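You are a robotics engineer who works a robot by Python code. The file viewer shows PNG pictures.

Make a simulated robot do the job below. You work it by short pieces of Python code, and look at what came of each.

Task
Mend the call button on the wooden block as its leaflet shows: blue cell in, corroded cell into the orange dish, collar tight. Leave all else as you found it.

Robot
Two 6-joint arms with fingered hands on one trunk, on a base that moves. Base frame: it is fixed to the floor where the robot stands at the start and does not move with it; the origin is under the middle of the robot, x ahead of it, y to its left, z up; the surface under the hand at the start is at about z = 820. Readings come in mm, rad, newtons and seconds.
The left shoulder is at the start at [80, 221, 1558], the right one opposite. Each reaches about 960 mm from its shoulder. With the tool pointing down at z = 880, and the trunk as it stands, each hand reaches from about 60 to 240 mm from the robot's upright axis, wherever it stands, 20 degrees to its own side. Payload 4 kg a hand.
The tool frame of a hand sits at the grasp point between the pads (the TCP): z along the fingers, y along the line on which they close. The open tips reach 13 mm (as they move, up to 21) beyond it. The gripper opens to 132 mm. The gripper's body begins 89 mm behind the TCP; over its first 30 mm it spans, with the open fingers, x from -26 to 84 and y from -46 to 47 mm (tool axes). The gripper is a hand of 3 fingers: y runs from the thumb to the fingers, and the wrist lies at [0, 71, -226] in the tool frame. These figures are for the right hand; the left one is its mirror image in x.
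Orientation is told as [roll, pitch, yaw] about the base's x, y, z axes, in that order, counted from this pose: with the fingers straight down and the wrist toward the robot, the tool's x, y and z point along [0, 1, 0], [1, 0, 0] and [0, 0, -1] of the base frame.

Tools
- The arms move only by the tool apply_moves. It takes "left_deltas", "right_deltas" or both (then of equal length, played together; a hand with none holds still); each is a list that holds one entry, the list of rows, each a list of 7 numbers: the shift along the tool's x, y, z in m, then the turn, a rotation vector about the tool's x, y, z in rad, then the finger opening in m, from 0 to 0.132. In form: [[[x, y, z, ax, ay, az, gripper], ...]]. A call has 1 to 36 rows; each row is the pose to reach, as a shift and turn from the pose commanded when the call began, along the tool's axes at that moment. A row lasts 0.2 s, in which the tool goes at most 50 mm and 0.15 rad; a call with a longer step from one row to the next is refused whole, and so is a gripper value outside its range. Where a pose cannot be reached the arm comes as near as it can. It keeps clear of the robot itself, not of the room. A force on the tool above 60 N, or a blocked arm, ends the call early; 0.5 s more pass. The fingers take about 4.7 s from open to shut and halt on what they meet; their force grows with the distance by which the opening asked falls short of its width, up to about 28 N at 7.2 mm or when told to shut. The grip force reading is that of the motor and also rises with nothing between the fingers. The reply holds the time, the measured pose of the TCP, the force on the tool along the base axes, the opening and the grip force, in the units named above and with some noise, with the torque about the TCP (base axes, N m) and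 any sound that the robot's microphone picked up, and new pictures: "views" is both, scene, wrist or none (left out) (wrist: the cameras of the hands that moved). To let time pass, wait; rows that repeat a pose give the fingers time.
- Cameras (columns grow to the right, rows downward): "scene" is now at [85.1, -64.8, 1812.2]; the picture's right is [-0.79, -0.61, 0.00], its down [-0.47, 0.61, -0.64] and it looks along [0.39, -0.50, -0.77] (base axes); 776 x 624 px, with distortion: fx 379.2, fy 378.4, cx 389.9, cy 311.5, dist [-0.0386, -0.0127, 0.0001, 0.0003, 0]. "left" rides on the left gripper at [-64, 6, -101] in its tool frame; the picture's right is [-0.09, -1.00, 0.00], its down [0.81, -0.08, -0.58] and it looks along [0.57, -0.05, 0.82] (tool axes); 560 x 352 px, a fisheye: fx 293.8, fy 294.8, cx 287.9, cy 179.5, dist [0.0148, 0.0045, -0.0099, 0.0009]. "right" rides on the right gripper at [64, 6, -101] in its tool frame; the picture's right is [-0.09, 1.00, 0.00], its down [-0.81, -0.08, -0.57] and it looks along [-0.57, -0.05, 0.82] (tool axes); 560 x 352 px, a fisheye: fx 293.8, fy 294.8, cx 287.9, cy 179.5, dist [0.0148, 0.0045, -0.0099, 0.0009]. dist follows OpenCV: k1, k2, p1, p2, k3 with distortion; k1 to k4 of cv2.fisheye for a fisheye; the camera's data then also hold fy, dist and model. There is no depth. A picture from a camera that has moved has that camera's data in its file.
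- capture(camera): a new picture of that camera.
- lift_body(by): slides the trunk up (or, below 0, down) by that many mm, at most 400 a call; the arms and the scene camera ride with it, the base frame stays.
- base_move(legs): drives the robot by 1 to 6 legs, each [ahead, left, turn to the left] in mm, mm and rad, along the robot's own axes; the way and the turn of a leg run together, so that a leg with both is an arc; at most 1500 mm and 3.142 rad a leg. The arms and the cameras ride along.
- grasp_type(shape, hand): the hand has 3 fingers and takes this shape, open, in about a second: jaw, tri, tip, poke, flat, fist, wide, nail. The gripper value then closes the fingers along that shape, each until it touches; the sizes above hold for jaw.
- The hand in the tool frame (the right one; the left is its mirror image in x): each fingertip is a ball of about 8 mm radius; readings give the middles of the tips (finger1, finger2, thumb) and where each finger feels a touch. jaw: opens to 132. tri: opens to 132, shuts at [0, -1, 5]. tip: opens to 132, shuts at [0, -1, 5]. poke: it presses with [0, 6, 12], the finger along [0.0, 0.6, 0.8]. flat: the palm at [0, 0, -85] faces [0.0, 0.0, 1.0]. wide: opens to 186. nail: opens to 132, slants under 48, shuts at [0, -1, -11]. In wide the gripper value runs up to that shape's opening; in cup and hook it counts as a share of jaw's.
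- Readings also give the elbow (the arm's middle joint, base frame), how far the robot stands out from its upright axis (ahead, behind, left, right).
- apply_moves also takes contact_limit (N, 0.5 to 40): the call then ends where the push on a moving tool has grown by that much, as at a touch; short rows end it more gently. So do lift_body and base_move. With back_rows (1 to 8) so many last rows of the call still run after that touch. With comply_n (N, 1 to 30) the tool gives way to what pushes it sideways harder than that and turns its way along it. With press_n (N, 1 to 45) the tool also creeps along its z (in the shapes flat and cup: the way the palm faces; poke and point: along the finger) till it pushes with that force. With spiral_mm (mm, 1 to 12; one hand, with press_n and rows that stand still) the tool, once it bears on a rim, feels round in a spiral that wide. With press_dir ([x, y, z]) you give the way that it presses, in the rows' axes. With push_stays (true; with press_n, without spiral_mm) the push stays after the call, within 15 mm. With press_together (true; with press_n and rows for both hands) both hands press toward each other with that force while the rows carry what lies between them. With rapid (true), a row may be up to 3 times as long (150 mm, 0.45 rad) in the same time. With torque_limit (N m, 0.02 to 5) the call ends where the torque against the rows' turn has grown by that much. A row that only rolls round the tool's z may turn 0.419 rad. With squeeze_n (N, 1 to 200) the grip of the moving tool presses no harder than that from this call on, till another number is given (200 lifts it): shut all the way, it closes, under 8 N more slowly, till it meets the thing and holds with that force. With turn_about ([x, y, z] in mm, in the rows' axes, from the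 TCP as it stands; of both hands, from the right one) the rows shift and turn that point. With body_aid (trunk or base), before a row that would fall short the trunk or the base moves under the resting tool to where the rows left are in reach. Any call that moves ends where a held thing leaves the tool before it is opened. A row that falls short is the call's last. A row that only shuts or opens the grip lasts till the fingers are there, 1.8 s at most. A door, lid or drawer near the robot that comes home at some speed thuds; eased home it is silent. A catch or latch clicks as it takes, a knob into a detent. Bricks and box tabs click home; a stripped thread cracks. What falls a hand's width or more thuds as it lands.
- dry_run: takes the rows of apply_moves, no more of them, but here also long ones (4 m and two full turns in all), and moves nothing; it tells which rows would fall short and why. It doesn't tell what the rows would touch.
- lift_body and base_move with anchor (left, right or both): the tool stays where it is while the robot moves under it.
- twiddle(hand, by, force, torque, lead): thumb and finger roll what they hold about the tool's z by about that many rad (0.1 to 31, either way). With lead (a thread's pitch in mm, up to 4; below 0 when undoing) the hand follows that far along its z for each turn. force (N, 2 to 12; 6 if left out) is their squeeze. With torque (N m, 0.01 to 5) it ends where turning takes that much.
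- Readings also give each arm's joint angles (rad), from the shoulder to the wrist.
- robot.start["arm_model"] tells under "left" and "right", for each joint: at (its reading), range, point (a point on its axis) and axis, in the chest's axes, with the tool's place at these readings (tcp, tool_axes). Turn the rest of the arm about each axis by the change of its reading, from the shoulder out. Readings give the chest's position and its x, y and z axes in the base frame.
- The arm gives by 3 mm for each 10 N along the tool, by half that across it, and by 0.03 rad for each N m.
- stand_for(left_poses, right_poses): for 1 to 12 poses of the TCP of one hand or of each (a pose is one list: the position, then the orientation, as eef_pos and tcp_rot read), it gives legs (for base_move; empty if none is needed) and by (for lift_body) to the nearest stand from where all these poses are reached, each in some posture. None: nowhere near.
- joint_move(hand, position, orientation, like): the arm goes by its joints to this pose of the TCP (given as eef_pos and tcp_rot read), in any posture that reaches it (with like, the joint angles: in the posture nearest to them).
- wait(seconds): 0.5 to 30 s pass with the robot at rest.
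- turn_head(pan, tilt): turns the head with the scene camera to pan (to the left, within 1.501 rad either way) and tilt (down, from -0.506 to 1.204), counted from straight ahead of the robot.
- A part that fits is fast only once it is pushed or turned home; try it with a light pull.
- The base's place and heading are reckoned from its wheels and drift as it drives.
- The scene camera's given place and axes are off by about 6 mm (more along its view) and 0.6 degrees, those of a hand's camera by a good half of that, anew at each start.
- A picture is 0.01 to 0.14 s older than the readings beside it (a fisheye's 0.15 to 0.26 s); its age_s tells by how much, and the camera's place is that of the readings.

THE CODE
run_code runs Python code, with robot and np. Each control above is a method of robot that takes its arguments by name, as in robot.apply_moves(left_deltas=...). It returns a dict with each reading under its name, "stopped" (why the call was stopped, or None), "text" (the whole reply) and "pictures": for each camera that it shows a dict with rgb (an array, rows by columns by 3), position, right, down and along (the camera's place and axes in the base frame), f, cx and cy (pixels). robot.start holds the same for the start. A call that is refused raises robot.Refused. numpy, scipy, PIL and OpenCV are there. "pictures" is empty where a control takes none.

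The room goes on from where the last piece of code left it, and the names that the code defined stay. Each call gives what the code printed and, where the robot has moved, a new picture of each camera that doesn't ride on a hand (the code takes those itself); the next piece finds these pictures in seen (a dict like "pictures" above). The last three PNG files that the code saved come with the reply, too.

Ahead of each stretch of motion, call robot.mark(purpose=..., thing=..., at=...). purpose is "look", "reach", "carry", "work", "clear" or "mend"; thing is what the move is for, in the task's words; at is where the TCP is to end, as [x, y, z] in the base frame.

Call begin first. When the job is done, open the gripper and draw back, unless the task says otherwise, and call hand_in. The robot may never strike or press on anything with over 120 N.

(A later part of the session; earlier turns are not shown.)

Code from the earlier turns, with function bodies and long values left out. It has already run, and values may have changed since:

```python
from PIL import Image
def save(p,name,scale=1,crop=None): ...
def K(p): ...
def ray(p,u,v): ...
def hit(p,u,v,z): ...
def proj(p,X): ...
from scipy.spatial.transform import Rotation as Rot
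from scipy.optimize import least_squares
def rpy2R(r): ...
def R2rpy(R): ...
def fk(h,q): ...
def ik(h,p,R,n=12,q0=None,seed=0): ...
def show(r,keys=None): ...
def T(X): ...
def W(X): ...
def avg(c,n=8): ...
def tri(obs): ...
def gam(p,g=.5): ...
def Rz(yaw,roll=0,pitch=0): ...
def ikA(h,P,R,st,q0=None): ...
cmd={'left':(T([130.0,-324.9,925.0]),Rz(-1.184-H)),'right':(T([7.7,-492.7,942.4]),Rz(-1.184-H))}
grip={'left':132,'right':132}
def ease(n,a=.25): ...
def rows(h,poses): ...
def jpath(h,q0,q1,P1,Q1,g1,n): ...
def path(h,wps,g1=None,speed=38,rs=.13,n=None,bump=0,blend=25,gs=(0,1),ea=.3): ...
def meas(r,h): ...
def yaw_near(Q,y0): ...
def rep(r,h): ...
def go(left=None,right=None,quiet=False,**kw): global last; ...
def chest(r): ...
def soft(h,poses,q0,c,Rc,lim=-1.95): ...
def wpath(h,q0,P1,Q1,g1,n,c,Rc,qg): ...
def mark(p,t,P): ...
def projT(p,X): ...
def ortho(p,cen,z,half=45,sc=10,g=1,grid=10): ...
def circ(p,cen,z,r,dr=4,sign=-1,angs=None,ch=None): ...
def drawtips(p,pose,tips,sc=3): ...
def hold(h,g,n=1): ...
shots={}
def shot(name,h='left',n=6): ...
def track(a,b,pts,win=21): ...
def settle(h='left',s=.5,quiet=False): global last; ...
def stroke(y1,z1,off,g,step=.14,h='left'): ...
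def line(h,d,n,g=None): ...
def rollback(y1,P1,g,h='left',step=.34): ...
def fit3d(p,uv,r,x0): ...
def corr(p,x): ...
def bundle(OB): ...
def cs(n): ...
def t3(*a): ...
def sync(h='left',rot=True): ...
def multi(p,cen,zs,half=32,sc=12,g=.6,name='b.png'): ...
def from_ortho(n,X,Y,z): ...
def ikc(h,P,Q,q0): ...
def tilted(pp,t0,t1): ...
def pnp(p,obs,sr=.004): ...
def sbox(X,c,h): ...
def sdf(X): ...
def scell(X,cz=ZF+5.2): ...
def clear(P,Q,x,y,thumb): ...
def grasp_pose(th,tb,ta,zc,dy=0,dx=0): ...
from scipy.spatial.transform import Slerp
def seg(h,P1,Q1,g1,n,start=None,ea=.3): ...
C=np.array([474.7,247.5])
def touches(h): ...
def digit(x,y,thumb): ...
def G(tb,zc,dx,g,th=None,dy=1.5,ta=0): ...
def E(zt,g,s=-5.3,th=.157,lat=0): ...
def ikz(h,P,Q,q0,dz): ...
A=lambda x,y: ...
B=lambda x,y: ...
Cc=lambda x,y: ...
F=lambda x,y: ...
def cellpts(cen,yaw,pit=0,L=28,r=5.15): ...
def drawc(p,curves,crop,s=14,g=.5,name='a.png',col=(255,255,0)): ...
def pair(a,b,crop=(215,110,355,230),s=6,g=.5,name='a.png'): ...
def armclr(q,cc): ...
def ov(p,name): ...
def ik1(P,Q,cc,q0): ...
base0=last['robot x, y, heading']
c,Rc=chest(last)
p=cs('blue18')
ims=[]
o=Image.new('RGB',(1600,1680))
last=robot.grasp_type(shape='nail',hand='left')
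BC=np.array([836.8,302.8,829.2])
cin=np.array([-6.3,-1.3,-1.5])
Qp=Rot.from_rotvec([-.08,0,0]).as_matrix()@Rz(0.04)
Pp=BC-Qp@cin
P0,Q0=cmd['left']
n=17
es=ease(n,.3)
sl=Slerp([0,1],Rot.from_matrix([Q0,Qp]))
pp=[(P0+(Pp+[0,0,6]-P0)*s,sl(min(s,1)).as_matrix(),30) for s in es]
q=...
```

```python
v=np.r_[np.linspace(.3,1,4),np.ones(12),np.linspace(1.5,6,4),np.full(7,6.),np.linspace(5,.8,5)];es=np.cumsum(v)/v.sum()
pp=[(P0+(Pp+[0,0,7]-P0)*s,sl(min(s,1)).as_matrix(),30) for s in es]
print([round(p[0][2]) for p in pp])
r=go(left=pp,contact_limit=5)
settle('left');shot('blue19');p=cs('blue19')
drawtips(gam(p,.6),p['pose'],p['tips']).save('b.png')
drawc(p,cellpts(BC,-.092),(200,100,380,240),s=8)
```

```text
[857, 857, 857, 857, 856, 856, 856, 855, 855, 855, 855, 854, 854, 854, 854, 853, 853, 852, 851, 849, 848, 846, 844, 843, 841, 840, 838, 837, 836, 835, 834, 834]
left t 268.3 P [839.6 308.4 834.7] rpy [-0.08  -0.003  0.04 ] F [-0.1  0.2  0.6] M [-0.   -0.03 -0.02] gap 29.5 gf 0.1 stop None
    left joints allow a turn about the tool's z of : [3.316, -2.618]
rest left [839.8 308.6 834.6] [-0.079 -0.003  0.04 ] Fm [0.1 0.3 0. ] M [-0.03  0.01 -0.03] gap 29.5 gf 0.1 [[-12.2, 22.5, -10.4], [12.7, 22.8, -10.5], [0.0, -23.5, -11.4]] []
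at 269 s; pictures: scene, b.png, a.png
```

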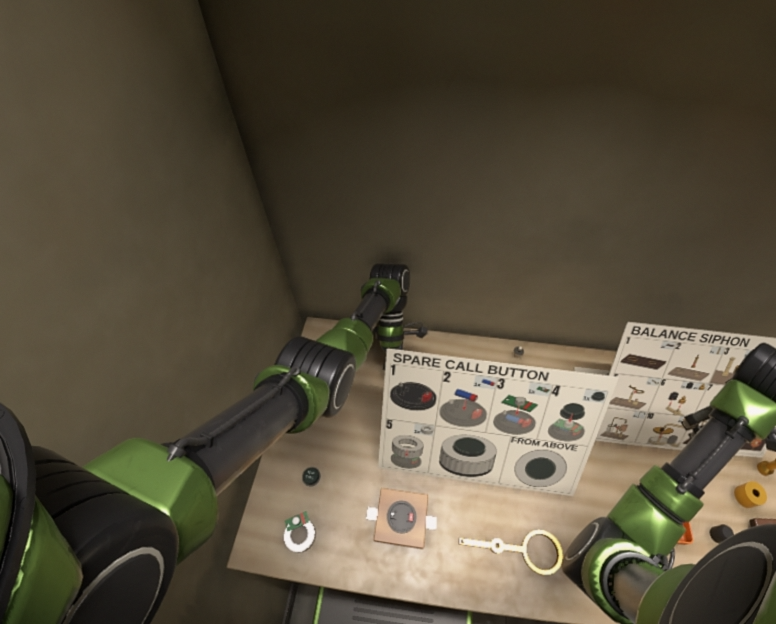

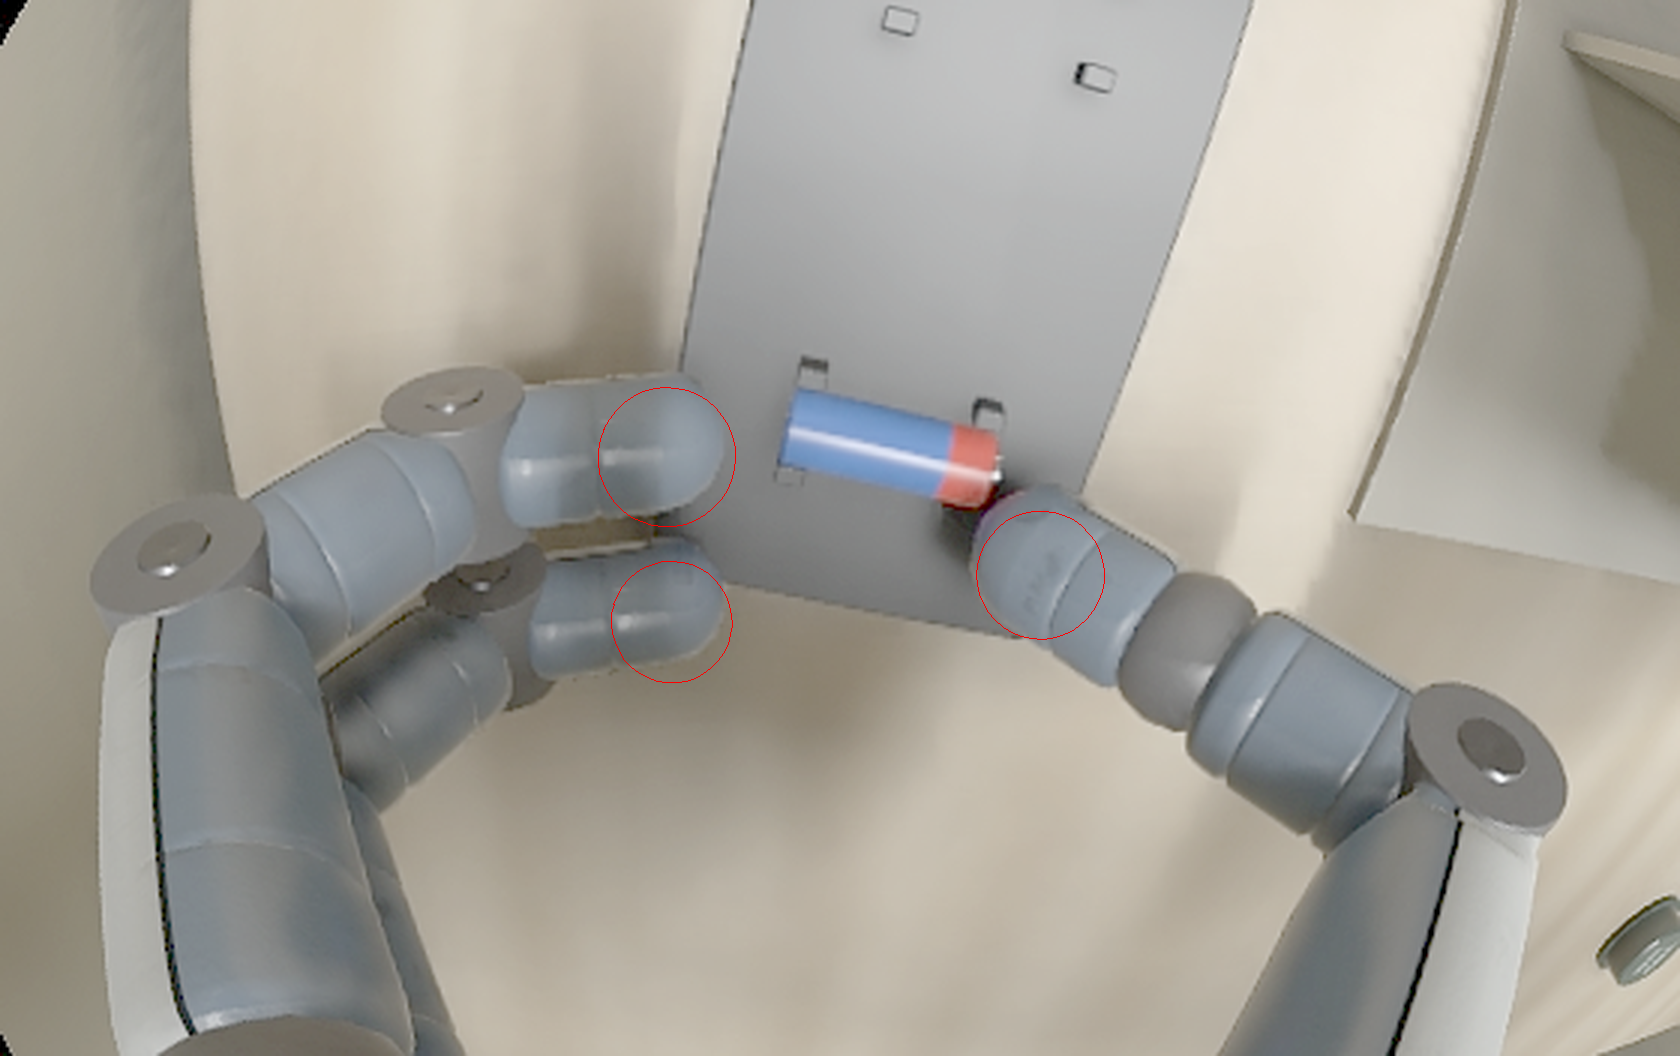

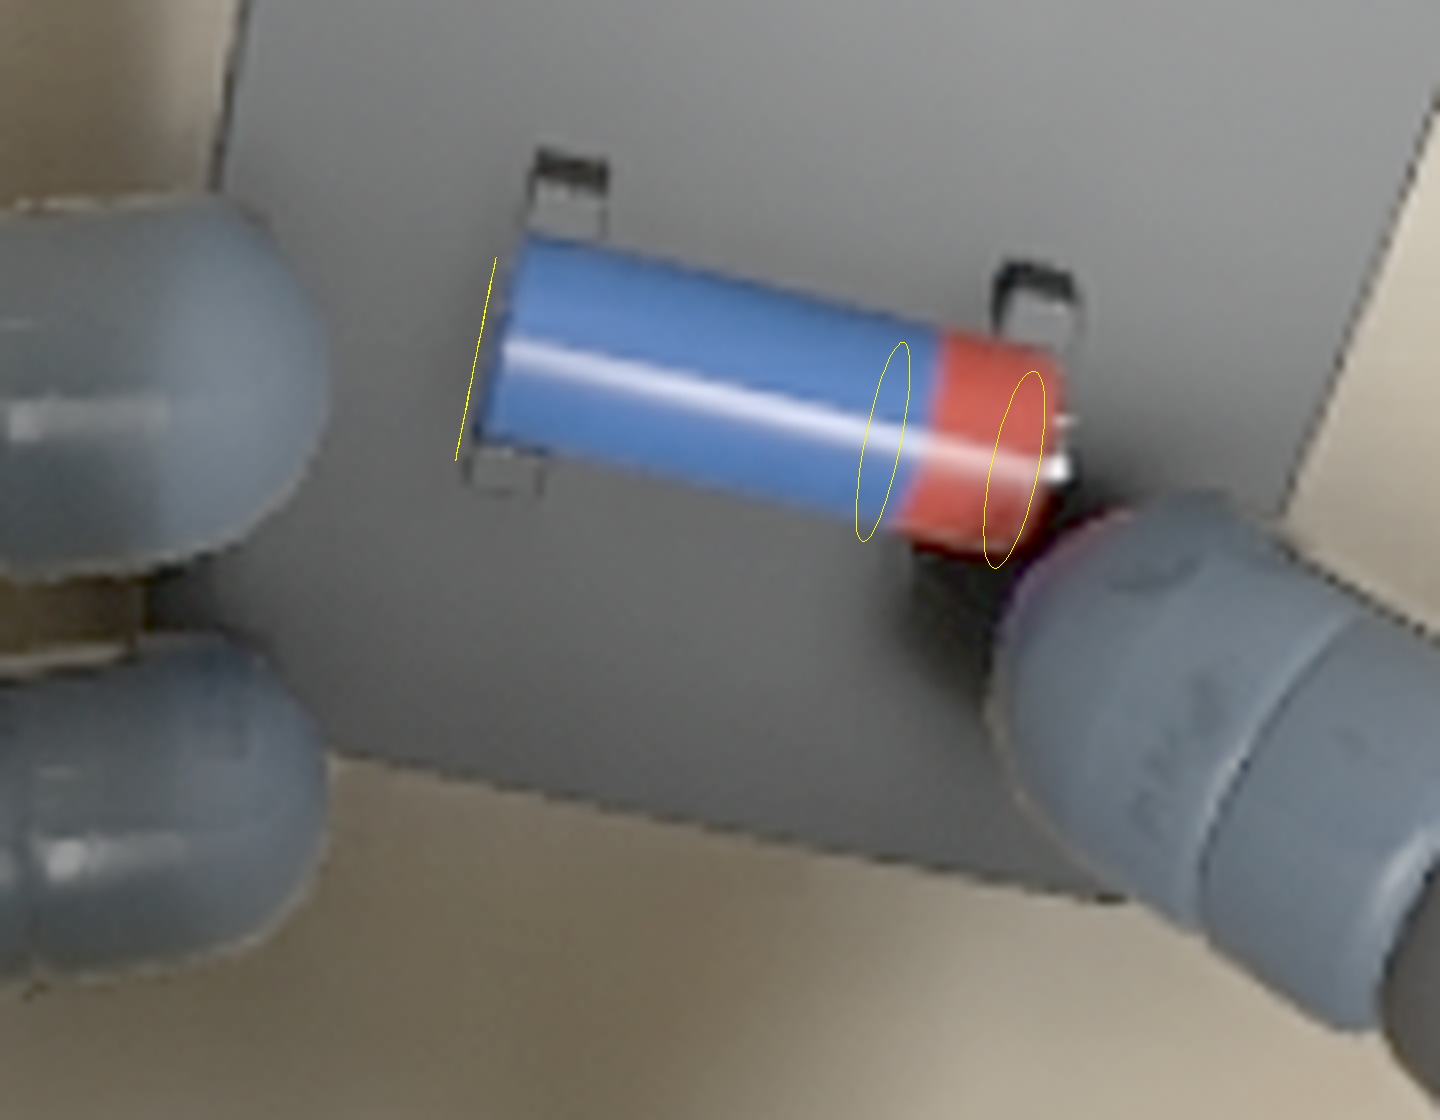

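```python
P0=cmd['left'][0]
r=go(left=seg('left',P0+[-2.3,-.4,-7.4],Qp,26,4),contact_limit=3)
settle('left');shot('blue20');p=cs('blue20')
def fitcell(p,obs,x0,zfix=None,L=28):
    # obs: pixel of silhouette corners: blue end (2), red end (2); returns centre,yaw(axis toward blue end)
    o=T(np.array(p['position']))
    def pts(x):
        a=np.array([np.cos(x[3]),np.sin(x[3]),0]);cen=np.array([x[0],x[1],x[2] if zfix is None else zfix]);b=np.cross(cen-o,a);b/=np.linalg.norm(b)
        return projT(p,[cen+a*L/2,cen-a*L/2])
    s=least_squares(lambda x:(pts(x)-obs).ravel(),x0);return s.x
drawc(p,cellpts([835.6,301.6,829.2],-.092),(200,100,380,240),s=8)
P,Q=p['pose'];print('cell in tool',(Q.T@(np.array([835.6,301.6,829.2])-P)).round(1))
```

```text
left t 270.0 P [836.4 307.4 826.1] rpy [-0.079 -0.003  0.04 ] F [-0.2  0.1  0. ] M [-0.02 -0.01  0.  ] gap 26.3 gf 0.1 stop None
    left joints allow a turn about the tool's z of : [3.316, -2.618]
rest left [836.5 307.3 826.1] [-0.079 -0.003  0.04 ] Fm [0.  0.1 0. ] M [0.01 0.02 0.01] gap 26.3 gf 0.2 [[-12.1, 20.5, -11.2], [12.8, 21.2, -10.7], [0.5, -21.9, -12.3]] []
cell in tool [-5.9 -1.2 -2.6]
at 271 s; pictures: scene, a.png
```

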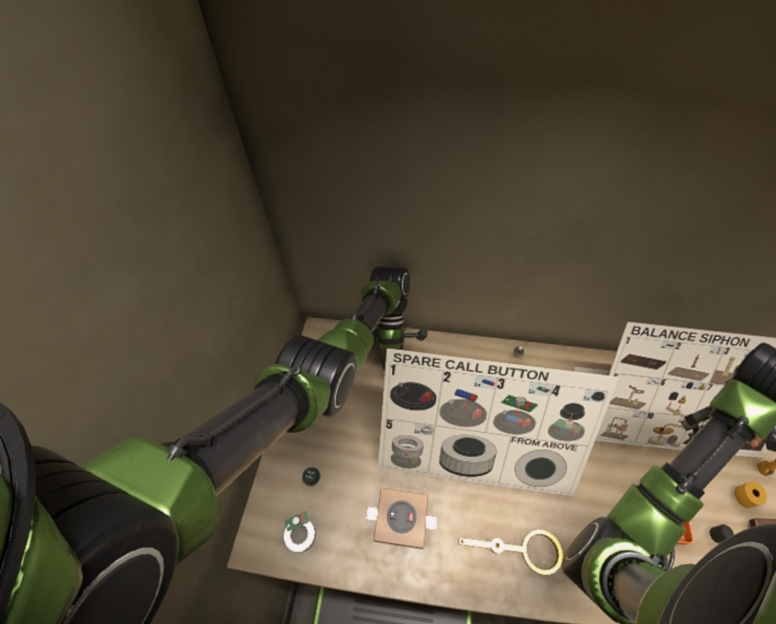

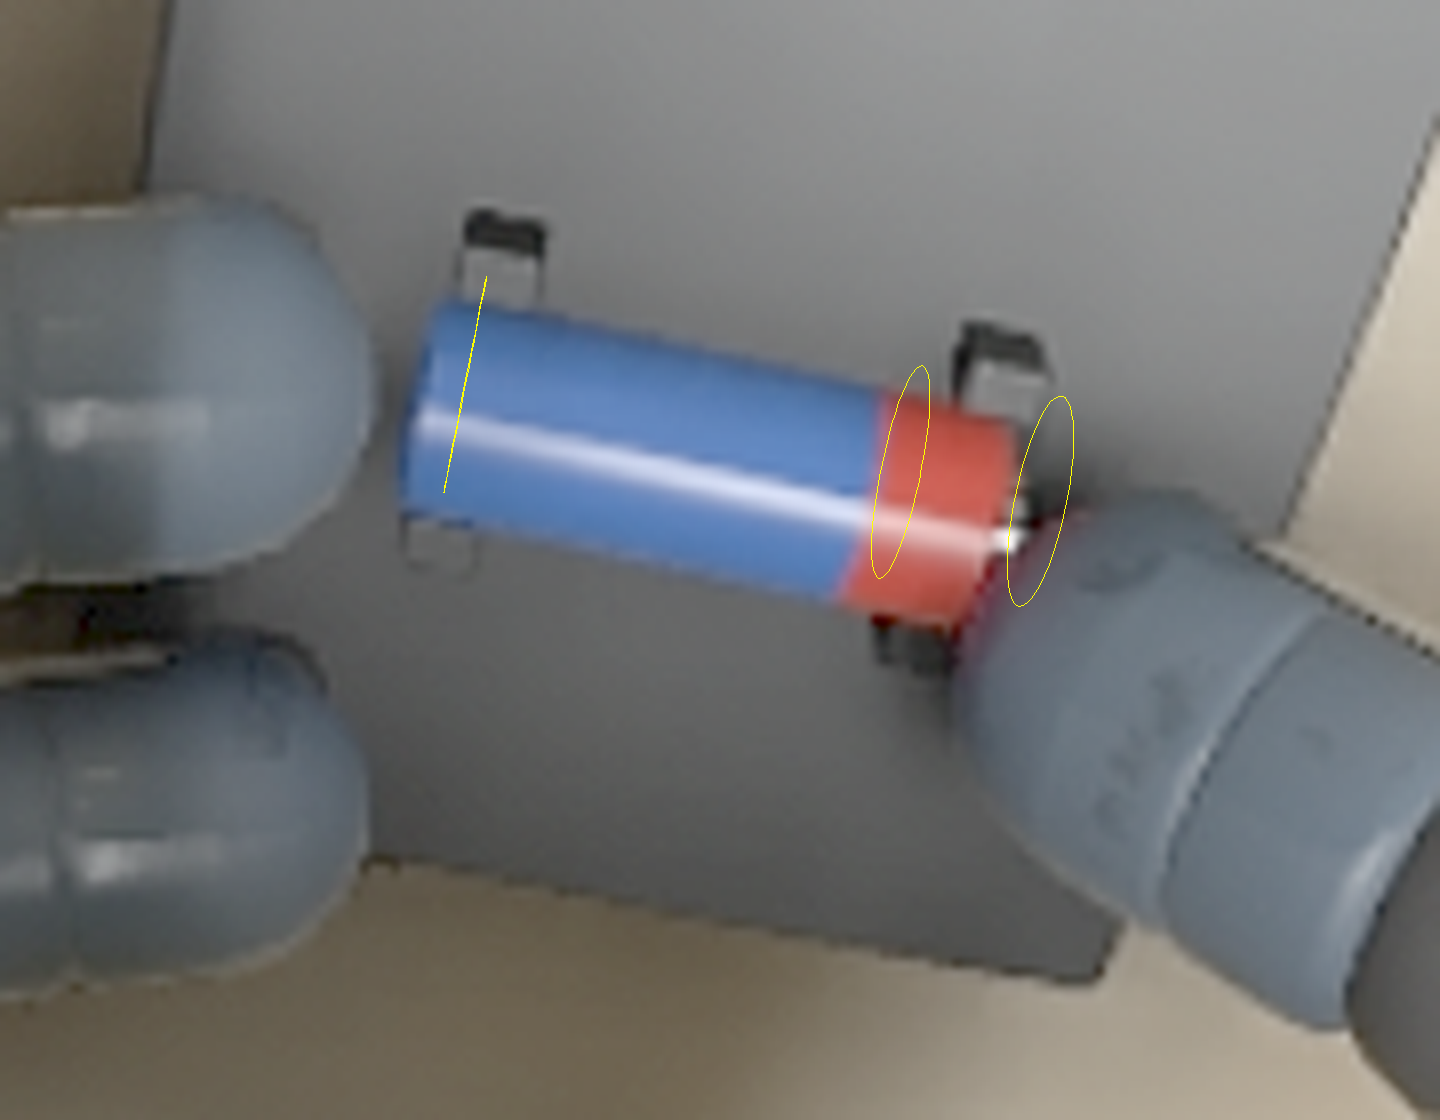

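```python
os_=[];Rs=[]
for n,s in shots.items():
    if s.get('hand')=='left' and 'pose' in s:
        p=cs(n);P,Q=s['pose'];os_.append(Q.T@(T(np.array(p['position']))-P));Rs.append(Q.T@np.c_[T(np.array(p['right'])),T(np.array(p['down'])),T(np.array(p['along']))])
os_=np.array(os_);oc=np.median(os_,0);Rcam=Rot.from_matrix(Rs).mean().as_matrix();print(len(os_),oc.round(2),os_.std(0).round(2));print(os_[-12:].round(1))
def ct(n,pose=None):
    p=dict(cs(n));P,Q=p['pose'] if pose is None else pose;R=Q@Rcam
    p.update(position=W(P+Q@oc),right=W(R[:,0]),down=W(R[:,1]),along=W(R[:,2]));return p
I0=(np.zeros(3),np.eye(3))
def cell_tool(n,e_blue,e_red,crop=(200,100),s=8,z=None):
    # pixels: middle of the near rim (facing the camera) at the blue end and at the red end; cell level in the tool frame
    p=ct(n,I0);obs=np.array([e_blue,e_red])/s+crop-.5
    def pts(x):
        a=np.array([-np.sin(x[3]),np.cos(x[3]),0]);cen=np.array([x[0],x[1],x[2] if z is None else z]);u=oc-cen;u-=a*(u@a);u/=np.linalg.norm(u)
        return projT(p,[cen+a*14+5.15*u,cen-a*14+5.15*u])
    x=least_squares(lambda x:(pts(x)-obs).ravel(),[-6,0,0,.1]).x
    if z is not None:x[2]=z
    return x.round(2)
print(cell_tool('blue20',(420,410),(990,522)),cell_tool('blue20',(420,410),(990,522),z=-2.6))
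print(cell_tool('blue19',(505,338),(1030,452)),cell_tool('blue19',(505,338),(1030,452),z=5.9))
p=ct('blue20');drawtips(gam(p,.6),p['pose'],p['tips']).crop((500,300,1200,800)).resize((1400,1000),Image.LANCZOS).save('b.png')
```

```text
51 [-61.64   4.12 -98.06] [0.86 0.96 0.82]
[[-61.3   3.7 -98.2]
 [-61.7   4.5 -96.8]
 [-61.6   2.7 -98. ]
 [-61.1   4.3 -97.9]
 [-61.7   4.  -96.7]
 [-62.6   2.3 -97.6]
 [-62.3   4.1 -97.6]
 [-62.8   4.1 -98.2]
 [-62.7   4.  -98.1]
 [-62.1   3.5 -97.2]
 [-63.9   4.6 -97.2]
 [-62.    6.4 -98.3]]
[-1.36 -0.95  2.37  0.13] [-4.28 -0.7  -2.6   0.14]
[-0.41 -4.28 11.89  0.15] [-3.69 -3.82  5.9   0.15]
at 271 s; pictures: b.png
```

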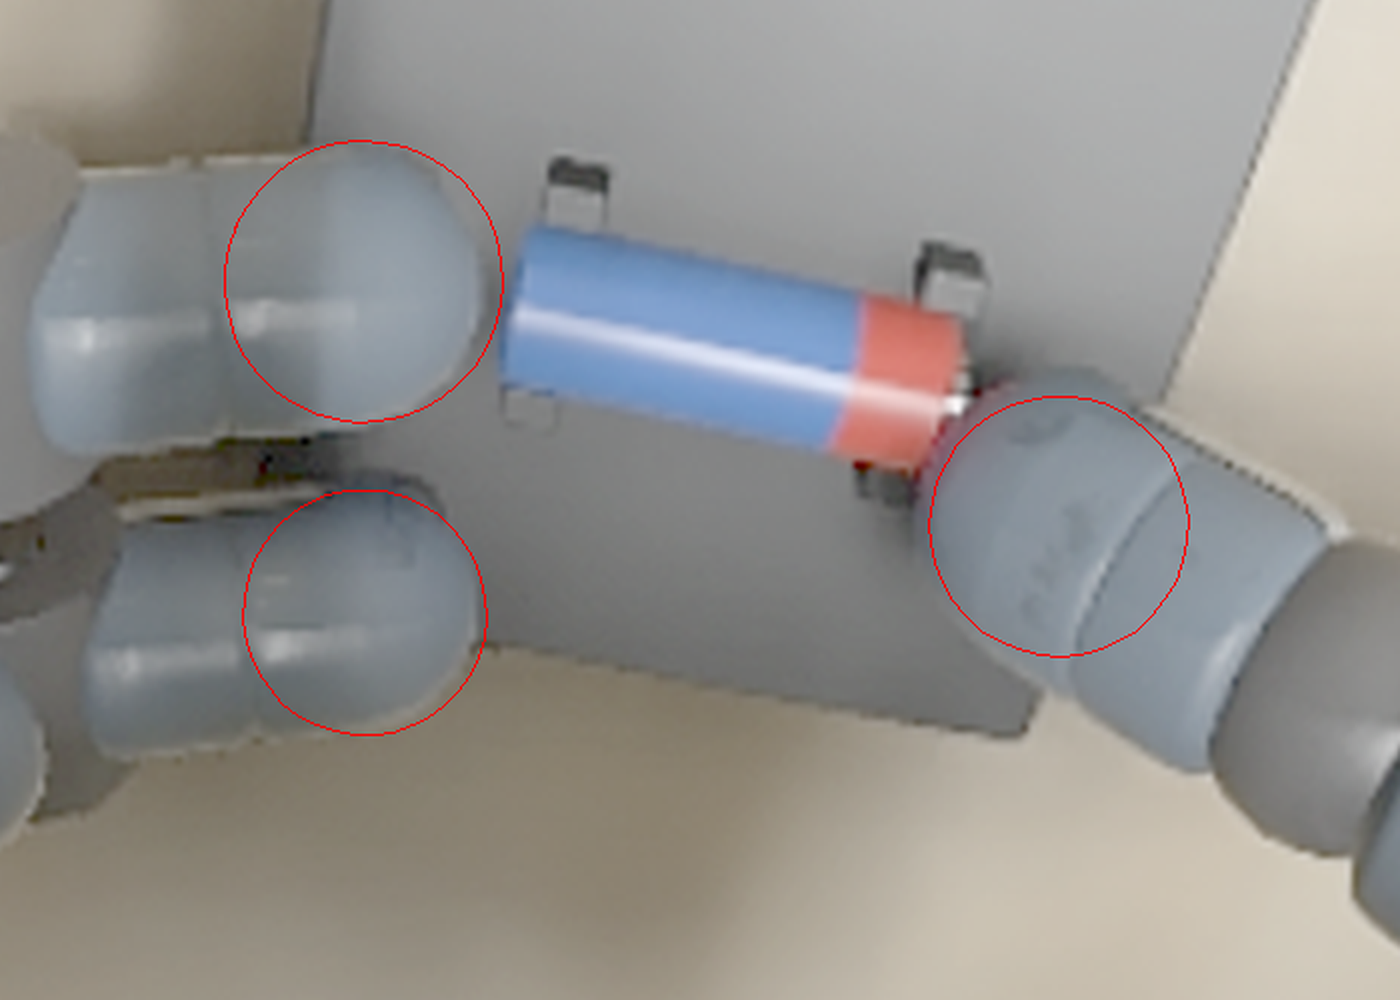

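```python
P0=cmd['left'][0];P1=P0+[0,1.7,.6]
r=go(left=[(P1,Qp,26),(P1,Qp,26),(P1,Qp,0),(P1,Qp,0),(P1,Qp,0)],squeeze_n=7.5)
settle('left');shot('blue21');pair('blue20','blue21',crop=(200,100,380,240),s=5)
```

```text
left t 272.8 P [835.7 310.7 827.7] rpy [-0.079 -0.003  0.04 ] F [-1.   0.3  0.3] M [ 0.04 -0.04  0.01] gap 13.5 gf 8.1 stop None
    left_mean force : [-0.04, 0.18, 0.76]
    left_touch : [[-7.3, 14.1, -2.7], None, [-6.2, -15.0, -2.7]]
    right_mean force : [-0.17, 0.02, -0.07]
    left joints allow a turn about the tool's z of : [3.316, -2.618]
rest left [835.7 310.7 827.8] [-0.079 -0.003  0.04 ] Fm [-0.3 -0.   1. ] M [-0.01 -0.06  0.03] gap 13.1 gf 6.9 [[-11.6, 18.6, -9.7], [12.3, 4.1, -13.2], [-0.5, -16.9, -13.5]] [('left_touch', [[-7.8, 13.7, -2.7], None, [-5.0, -15.6, -3.1]])]
at 273 s; pictures: scene, a.png
```

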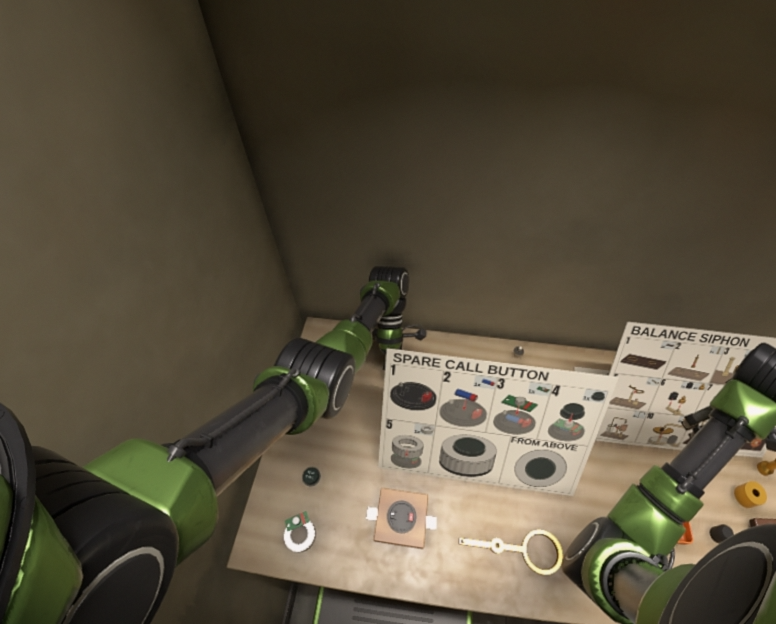

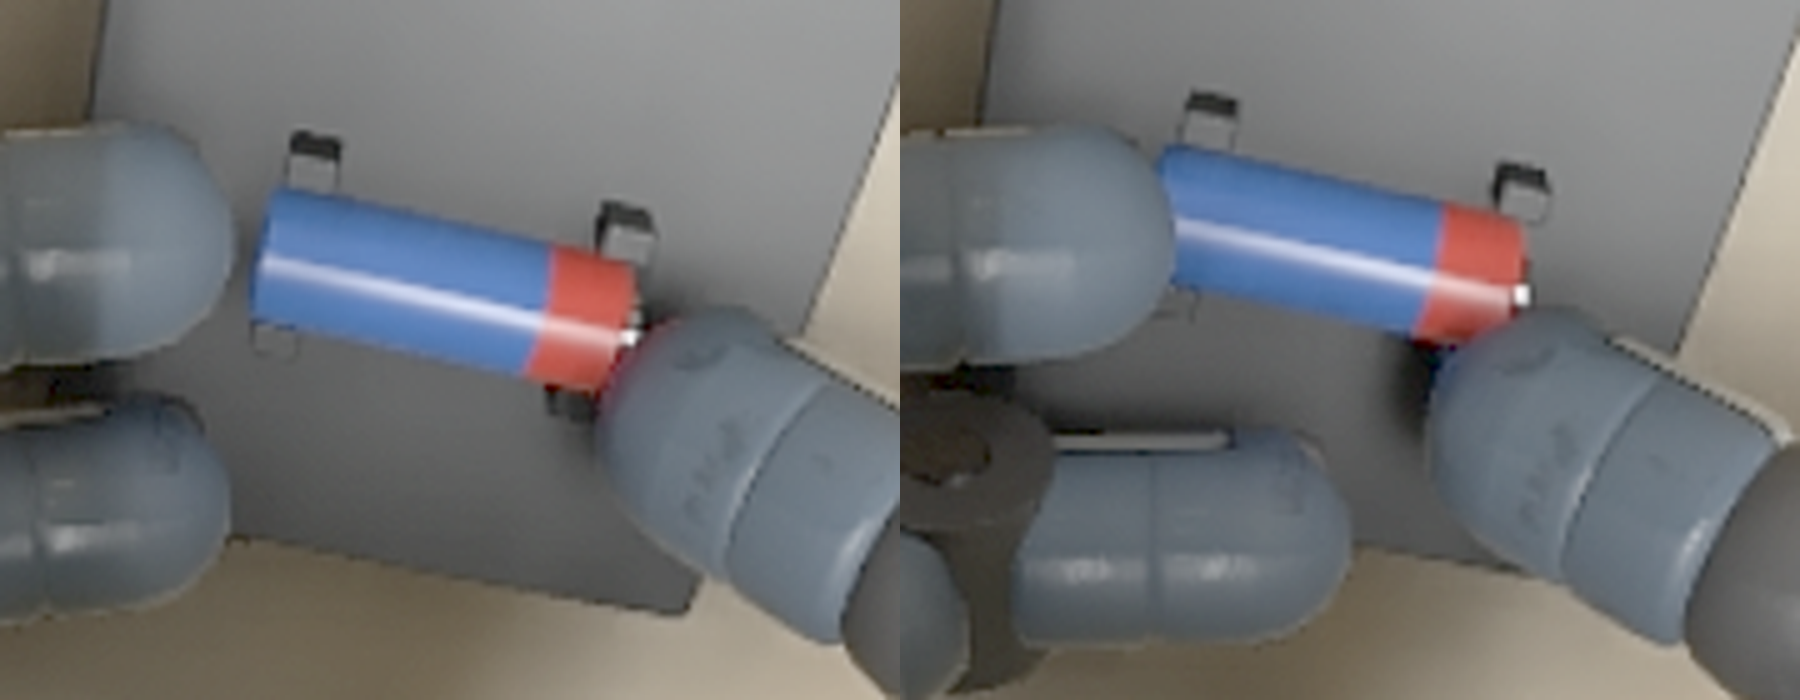

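```python
mark('carry','blue cell',(474.5,247.5,861))
r=go(left=line('left',[0,0,7],4))
settle('left');shot('blue22');pair('blue21','blue22',crop=(200,100,380,240),s=5)
```

```text
left t 274.5 P [837.6 309.5 835.7] rpy [-0.079 -0.003  0.04 ] F [-0.3  0.8  0. ] M [ 0.01 -0.03  0.01] gap 12.5 gf 7.2 stop None
    left_touch : [[-6.1, 14.4, -2.9], None, [-5.2, -13.3, -3.1]]
    left joints allow a turn about the tool's z of : [3.316, -2.618]
rest left [837.6 309.6 835.6] [-0.079 -0.003  0.04 ] Fm [-0.1  0.1  0. ] M [-0.   -0.01  0.  ] gap 12.5 gf 7.0 [[-11.6, 18.6, -9.7], [12.3, 4.1, -13.2], [-0.5, -16.9, -13.5]] [('left_touch', [[-7.3, 14.0, -3.1], None, [-5.6, -14.5, -2.6]])]
at 275 s; pictures: scene, a.png
```

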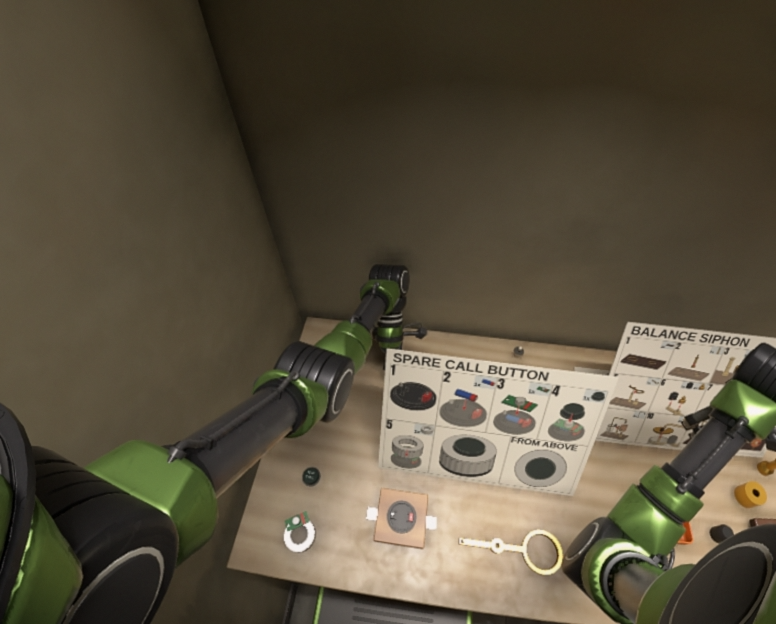

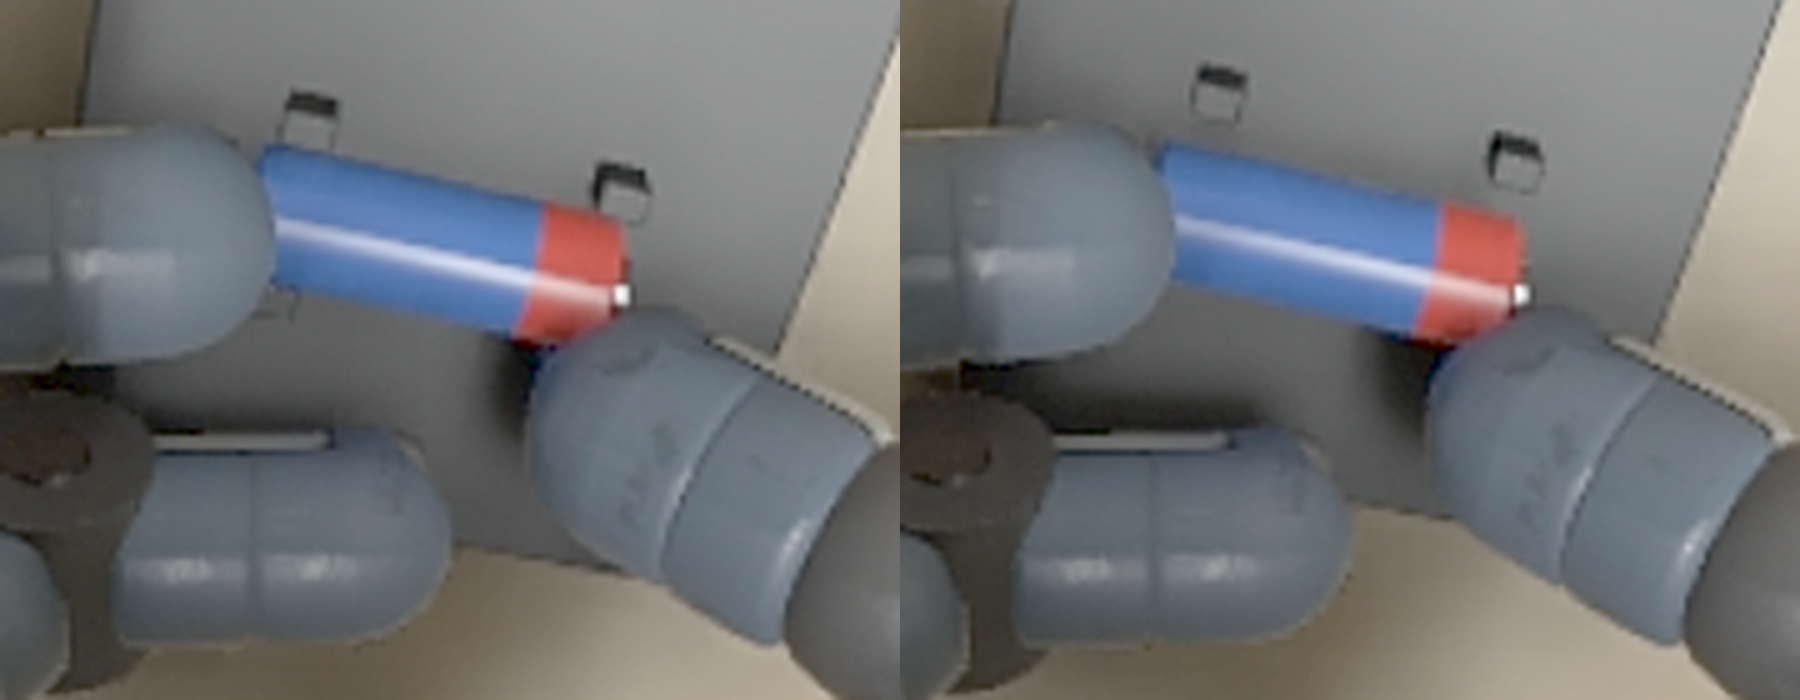

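```python
c,Rc=chest(last)
pp=path('left',[((832,345,858),.95),((800,425,888),1.70)],speed=24,rs=.12,blend=60,ea=.25)
N=len(pp);pp=[(P,Rot.from_rotvec([-.08*(1-(i+1)/N),0,0]).as_matrix()@Q,g) for i,(P,Q,g) in enumerate(pp)]
q=np.array(last['left_joint angles']);ok=True
for P,Q,g in pp:
    s=ik1(P,Q,c,q)
    if s is not None:q=s
    else: ok=False
    print(P.round(),g,None if s is None else (s.round(2),*armclr(s,c)[:2]))
d=robot.dry_run(left_deltas=rows('left',pp))['text'];print(d)
print(ik1(pp[-1][0],pp[-1][1],c+[0,0,146],q))
```

```text
[835. 311. 835.] 0.0 (array([-0.22,  0.73,  0.  ,  0.57,  0.25, -1.97,  0.27]), array([ 94.,  70., 156.]), array([ 906.,  333., 1060.]))
[835. 313. 836.] 0.0 (array([-0.22,  0.72,  0.  ,  0.59,  0.28, -1.97,  0.31]), array([ 96.,  72., 156.]), array([ 906.,  336., 1061.]))
[835. 316. 838.] 0.0 (array([-0.21,  0.7 ,  0.  ,  0.64,  0.32, -1.98,  0.38]), array([100.,  76., 155.]), array([ 904.,  344., 1062.]))
[835. 320. 841.] 0.0 (array([-0.19,  0.68,  0.  ,  0.69,  0.38, -1.99,  0.49]), array([106.,  82., 154.]), array([ 902.,  354., 1065.]))
[834. 324. 844.] 0.0 (array([-0.17,  0.65,  0.  ,  0.76,  0.44, -1.98,  0.6 ]), array([113.,  89., 153.]), array([ 899.,  365., 1067.]))
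[834. 329. 847.] 0.0 (array([-0.16,  0.61,  0.  ,  0.82,  0.5 , -1.97,  0.72]), array([121.,  95., 152.]), array([ 895.,  376., 1070.]))
[833. 333. 850.] 0.0 (array([-0.14,  0.58,  0.  ,  0.88,  0.55, -1.96,  0.83]), array([128., 102., 151.]), array([ 890.,  386., 1073.]))
[832. 338. 853.] 0.0 (array([-0.12,  0.55,  0.  ,  0.94,  0.59, -1.93,  0.94]), array([136., 109., 150.]), array([ 884.,  396., 1076.]))
[831. 345. 857.] 0.0 (array([-0.1 ,  0.52,  0.  ,  1.01,  0.63, -1.91,  1.05]), array([145., 117., 149.]), array([ 876.,  408., 1080.]))
[828. 353. 860.] 0.0 (array([-0.08,  0.48,  0.  ,  1.09,  0.67, -1.88,  1.16]), array([154., 125., 148.]), array([ 867.,  420., 1084.]))
[825. 363. 864.] 0.0 (array([-0.06,  0.44,  0.  ,  1.16,  0.69, -1.85,  1.26]), array([165., 134., 147.]), array([ 856.,  433., 1088.]))
[820. 374. 869.] 0.0 (array([-0.04,  0.4 ,  0.  ,  1.24,  0.71, -1.83,  1.36]), array([176., 145., 148.]), array([ 844.,  446., 1093.]))
[815. 386. 874.] 0.0 (array([-0.01,  0.36,  0.  ,  1.31,  0.72, -1.79,  1.46]), array([187., 155., 151.]), array([ 832.,  460., 1098.]))
[810. 399. 878.] 0.0 (array([ 0.02,  0.32,  0.  ,  1.38,  0.72, -1.76,  1.55]), array([198., 166., 154.]), array([ 819.,  473., 1102.]))
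[806. 410. 882.] 0.0 (array([ 0.04,  0.29,  0.  ,  1.44,  0.72, -1.73,  1.63]), array([207., 175., 158.]), array([ 807.,  484., 1107.]))
[803. 418. 885.] 0.0 (array([ 0.05,  0.27,  0.  ,  1.48,  0.72, -1.71,  1.69]), array([214., 181., 161.]), array([ 798.,  491., 1110.]))
[801. 423. 887.] 0.0 (array([ 0.06,  0.25,  0.  ,  1.5 ,  0.71, -1.69,  1.72]), array([217., 184., 163.]), array([ 793.,  494., 1112.]))
[800. 425. 888.] 0.0 (array([ 0.06,  0.25,  0.  ,  1.52,  0.7 , -1.68,  1.74]), array([218., 186., 163.]), array([ 791.,  495., 1114.]))
every row is in reach
left fingertips at the last pose, as now bent (base frame): [[718.0, -583.0, 897.0], [693.0, -569.0, 900.0], [681.0, -590.0, 901.0]]
[ 0.064  0.313  0.     0.991  0.722 -1.333  1.438]
at 275 s; pictures: scene
```

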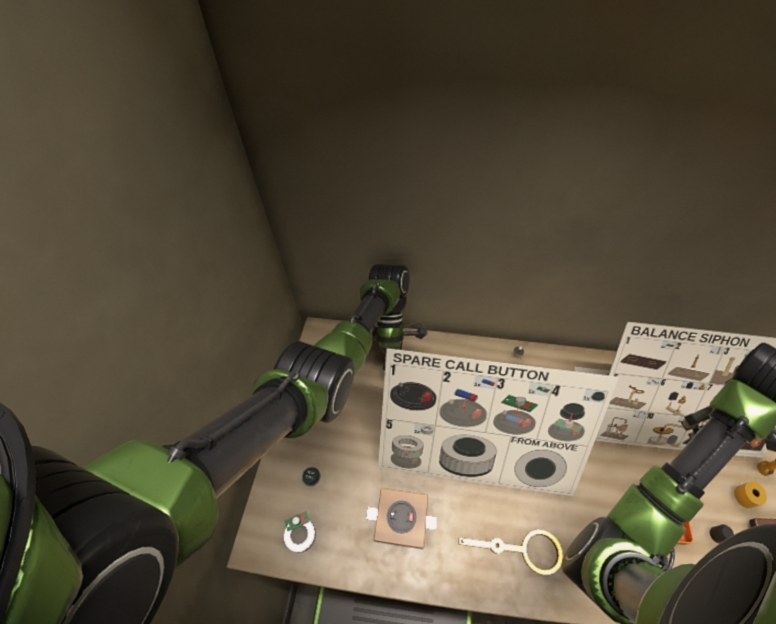

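```python
def holding():
    t=last.get('left_touch');return t is not None and t[0] is not None and t[2] is not None
r=go(left=pp)
if not r['stopped'] and holding():
    last=robot.lift_body(by=145,anchor='left');rep(last,'left')
    if not last['stopped'] and holding():
        last=robot.base_move(legs=[[-117,0,0]]);rep(last,'left')
settle('left')
cmd['left']=meas(last,'left');cmd['right']=meas(last,'right')
c,Rc=chest(last);print(c,last['robot x, y, heading'],base0,last['left_joint angles'])
shot('blue23');pair('blue22','blue23',crop=(200,100,380,240),s=5)
```

```text
left t 279.8 P [800.1 423.9 887.9] rpy [0.001 0.    1.698] F [ 0.2 -0.1  0.3] M [-0.03 -0.01  0.02] gap 12.4 gf 8.1 stop None
    left_touch : [[-6.8, 12.3, -3.0], None, [-5.2, -15.7, -2.1]]
    left joints allow a turn about the tool's z of : [0.524, -1.222]
left t 282.5 P [799.8 425.1 888.2] rpy [0.001 0.    1.698] F [-0.3 -0.2 -0.5] M [-0.01  0.01 -0.04] gap 11.7 gf 7.4 stop None
    left_touch : [[-7.6, 14.0, -3.6], None, [-4.8, -15.4, -3.1]]
left t 284.6 P [681.4 422.5 886.9] rpy [0.003 0.    1.698] F [ 0.1 -0.   0.5] M [ 0.02 -0.01  0.06] gap 11.7 gf 7.3 stop None
    left_touch : [[-7.0, 14.1, -3.6], None, [-5.0, -15.1, -2.8]]
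rest left [679.9 423.4 888.7] [0.001 0.    1.698] Fm [ 0.4  0.1 -0.1] M [ 0.01 -0.    0.01] gap 12.3 gf 7.7 [[-11.6, 18.7, -9.9], [10.9, 3.0, -13.0], [-0.1, -17.3, -11.5]] [('left_touch', [[-6.9, 13.9, -3.7], None, [-5.9, -14.7, -2.8]])]
[ 125.947  237.107 1583.9  ] [263.8, -24.7, -1.174] [270.4, -30.0, -1.173] [0.065, 0.304, 0.0, 1.014, 0.719, -1.344, 1.445]
at 285 s; pictures: scene, a.png
```

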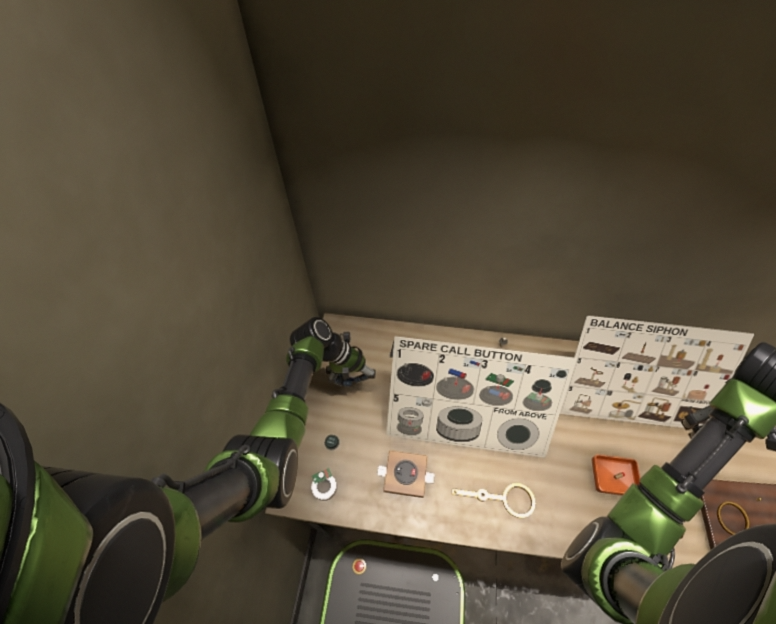

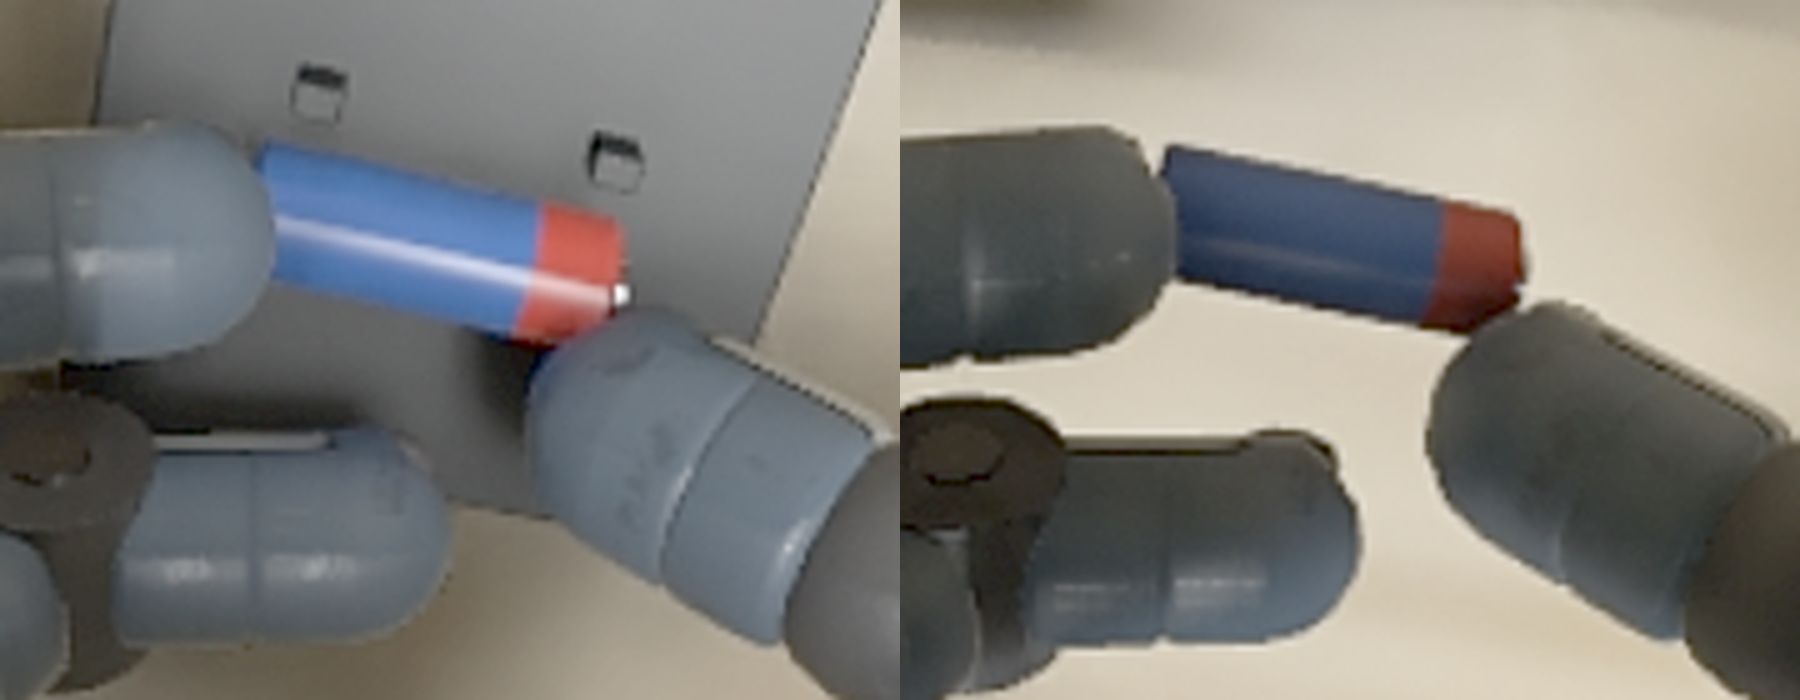

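```python
pp=path('left',[((510,405,897),1.69),((467.2,247.4,879),1.69)],speed=34,blend=50,ea=.3)
print(len(pp),[p[0].round().tolist() for p in pp]);d=robot.dry_run(left_deltas=rows('left',pp))['text'];print(d)
if d.startswith('every'):
    r=go(left=pp)
    settle('left');shot('blue24');p=ct('blue24')
    save(gam(p,.55),'a.png',6,crop=(170,50,410,250))
    multi(p,C,[851.5,858.5],half=32,sc=12,g=.5)
```

```text
14 [[674.0, 423.0, 889.0], [661.0, 421.0, 890.0], [639.0, 419.0, 891.0], [609.0, 416.0, 892.0], [577.0, 412.0, 894.0], [546.0, 408.0, 895.0], [521.0, 396.0, 895.0], [504.0, 375.0, 893.0], [494.0, 346.0, 890.0], [486.0, 316.0, 887.0], [478.0, 287.0, 884.0], [472.0, 266.0, 881.0], [469.0, 253.0, 880.0], [467.0, 247.0, 879.0]]
every row is in reach
left fingertips at the last pose, as now bent (base frame): [[427.0, -341.0, 889.0], [402.0, -327.0, 892.0], [390.0, -347.0, 891.0]]
left t 288.3 P [467.2 246.2 877.1] rpy [-0.003 -0.003  1.688] F [-0.6  0.3 -1.3] M [-0.01 -0.02 -0.01] gap 12.3 gf 7.4 stop None
    left_touch : [[-7.6, 12.5, -3.2], None, [-5.7, -14.5, -2.9]]
    left joints allow a turn about the tool's z of : [1.92, -0.698]
rest left [467.1 246.2 877.1] [-0.002 -0.001  1.688] Fm [ 0.1 -0.4 -0.1] M [ 0.02  0.01 -0.02] gap 12.3 gf 7.4 [[-12.4, 18.9, -11.4], [10.9, 3.0, -13.0], [-0.1, -17.3, -11.5]] [('left_touch', [[-7.2, 13.7, -3.0], None, [-5.2, -14.7, -2.4]])]
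at 289 s; pictures: scene, a.png, b.png
```

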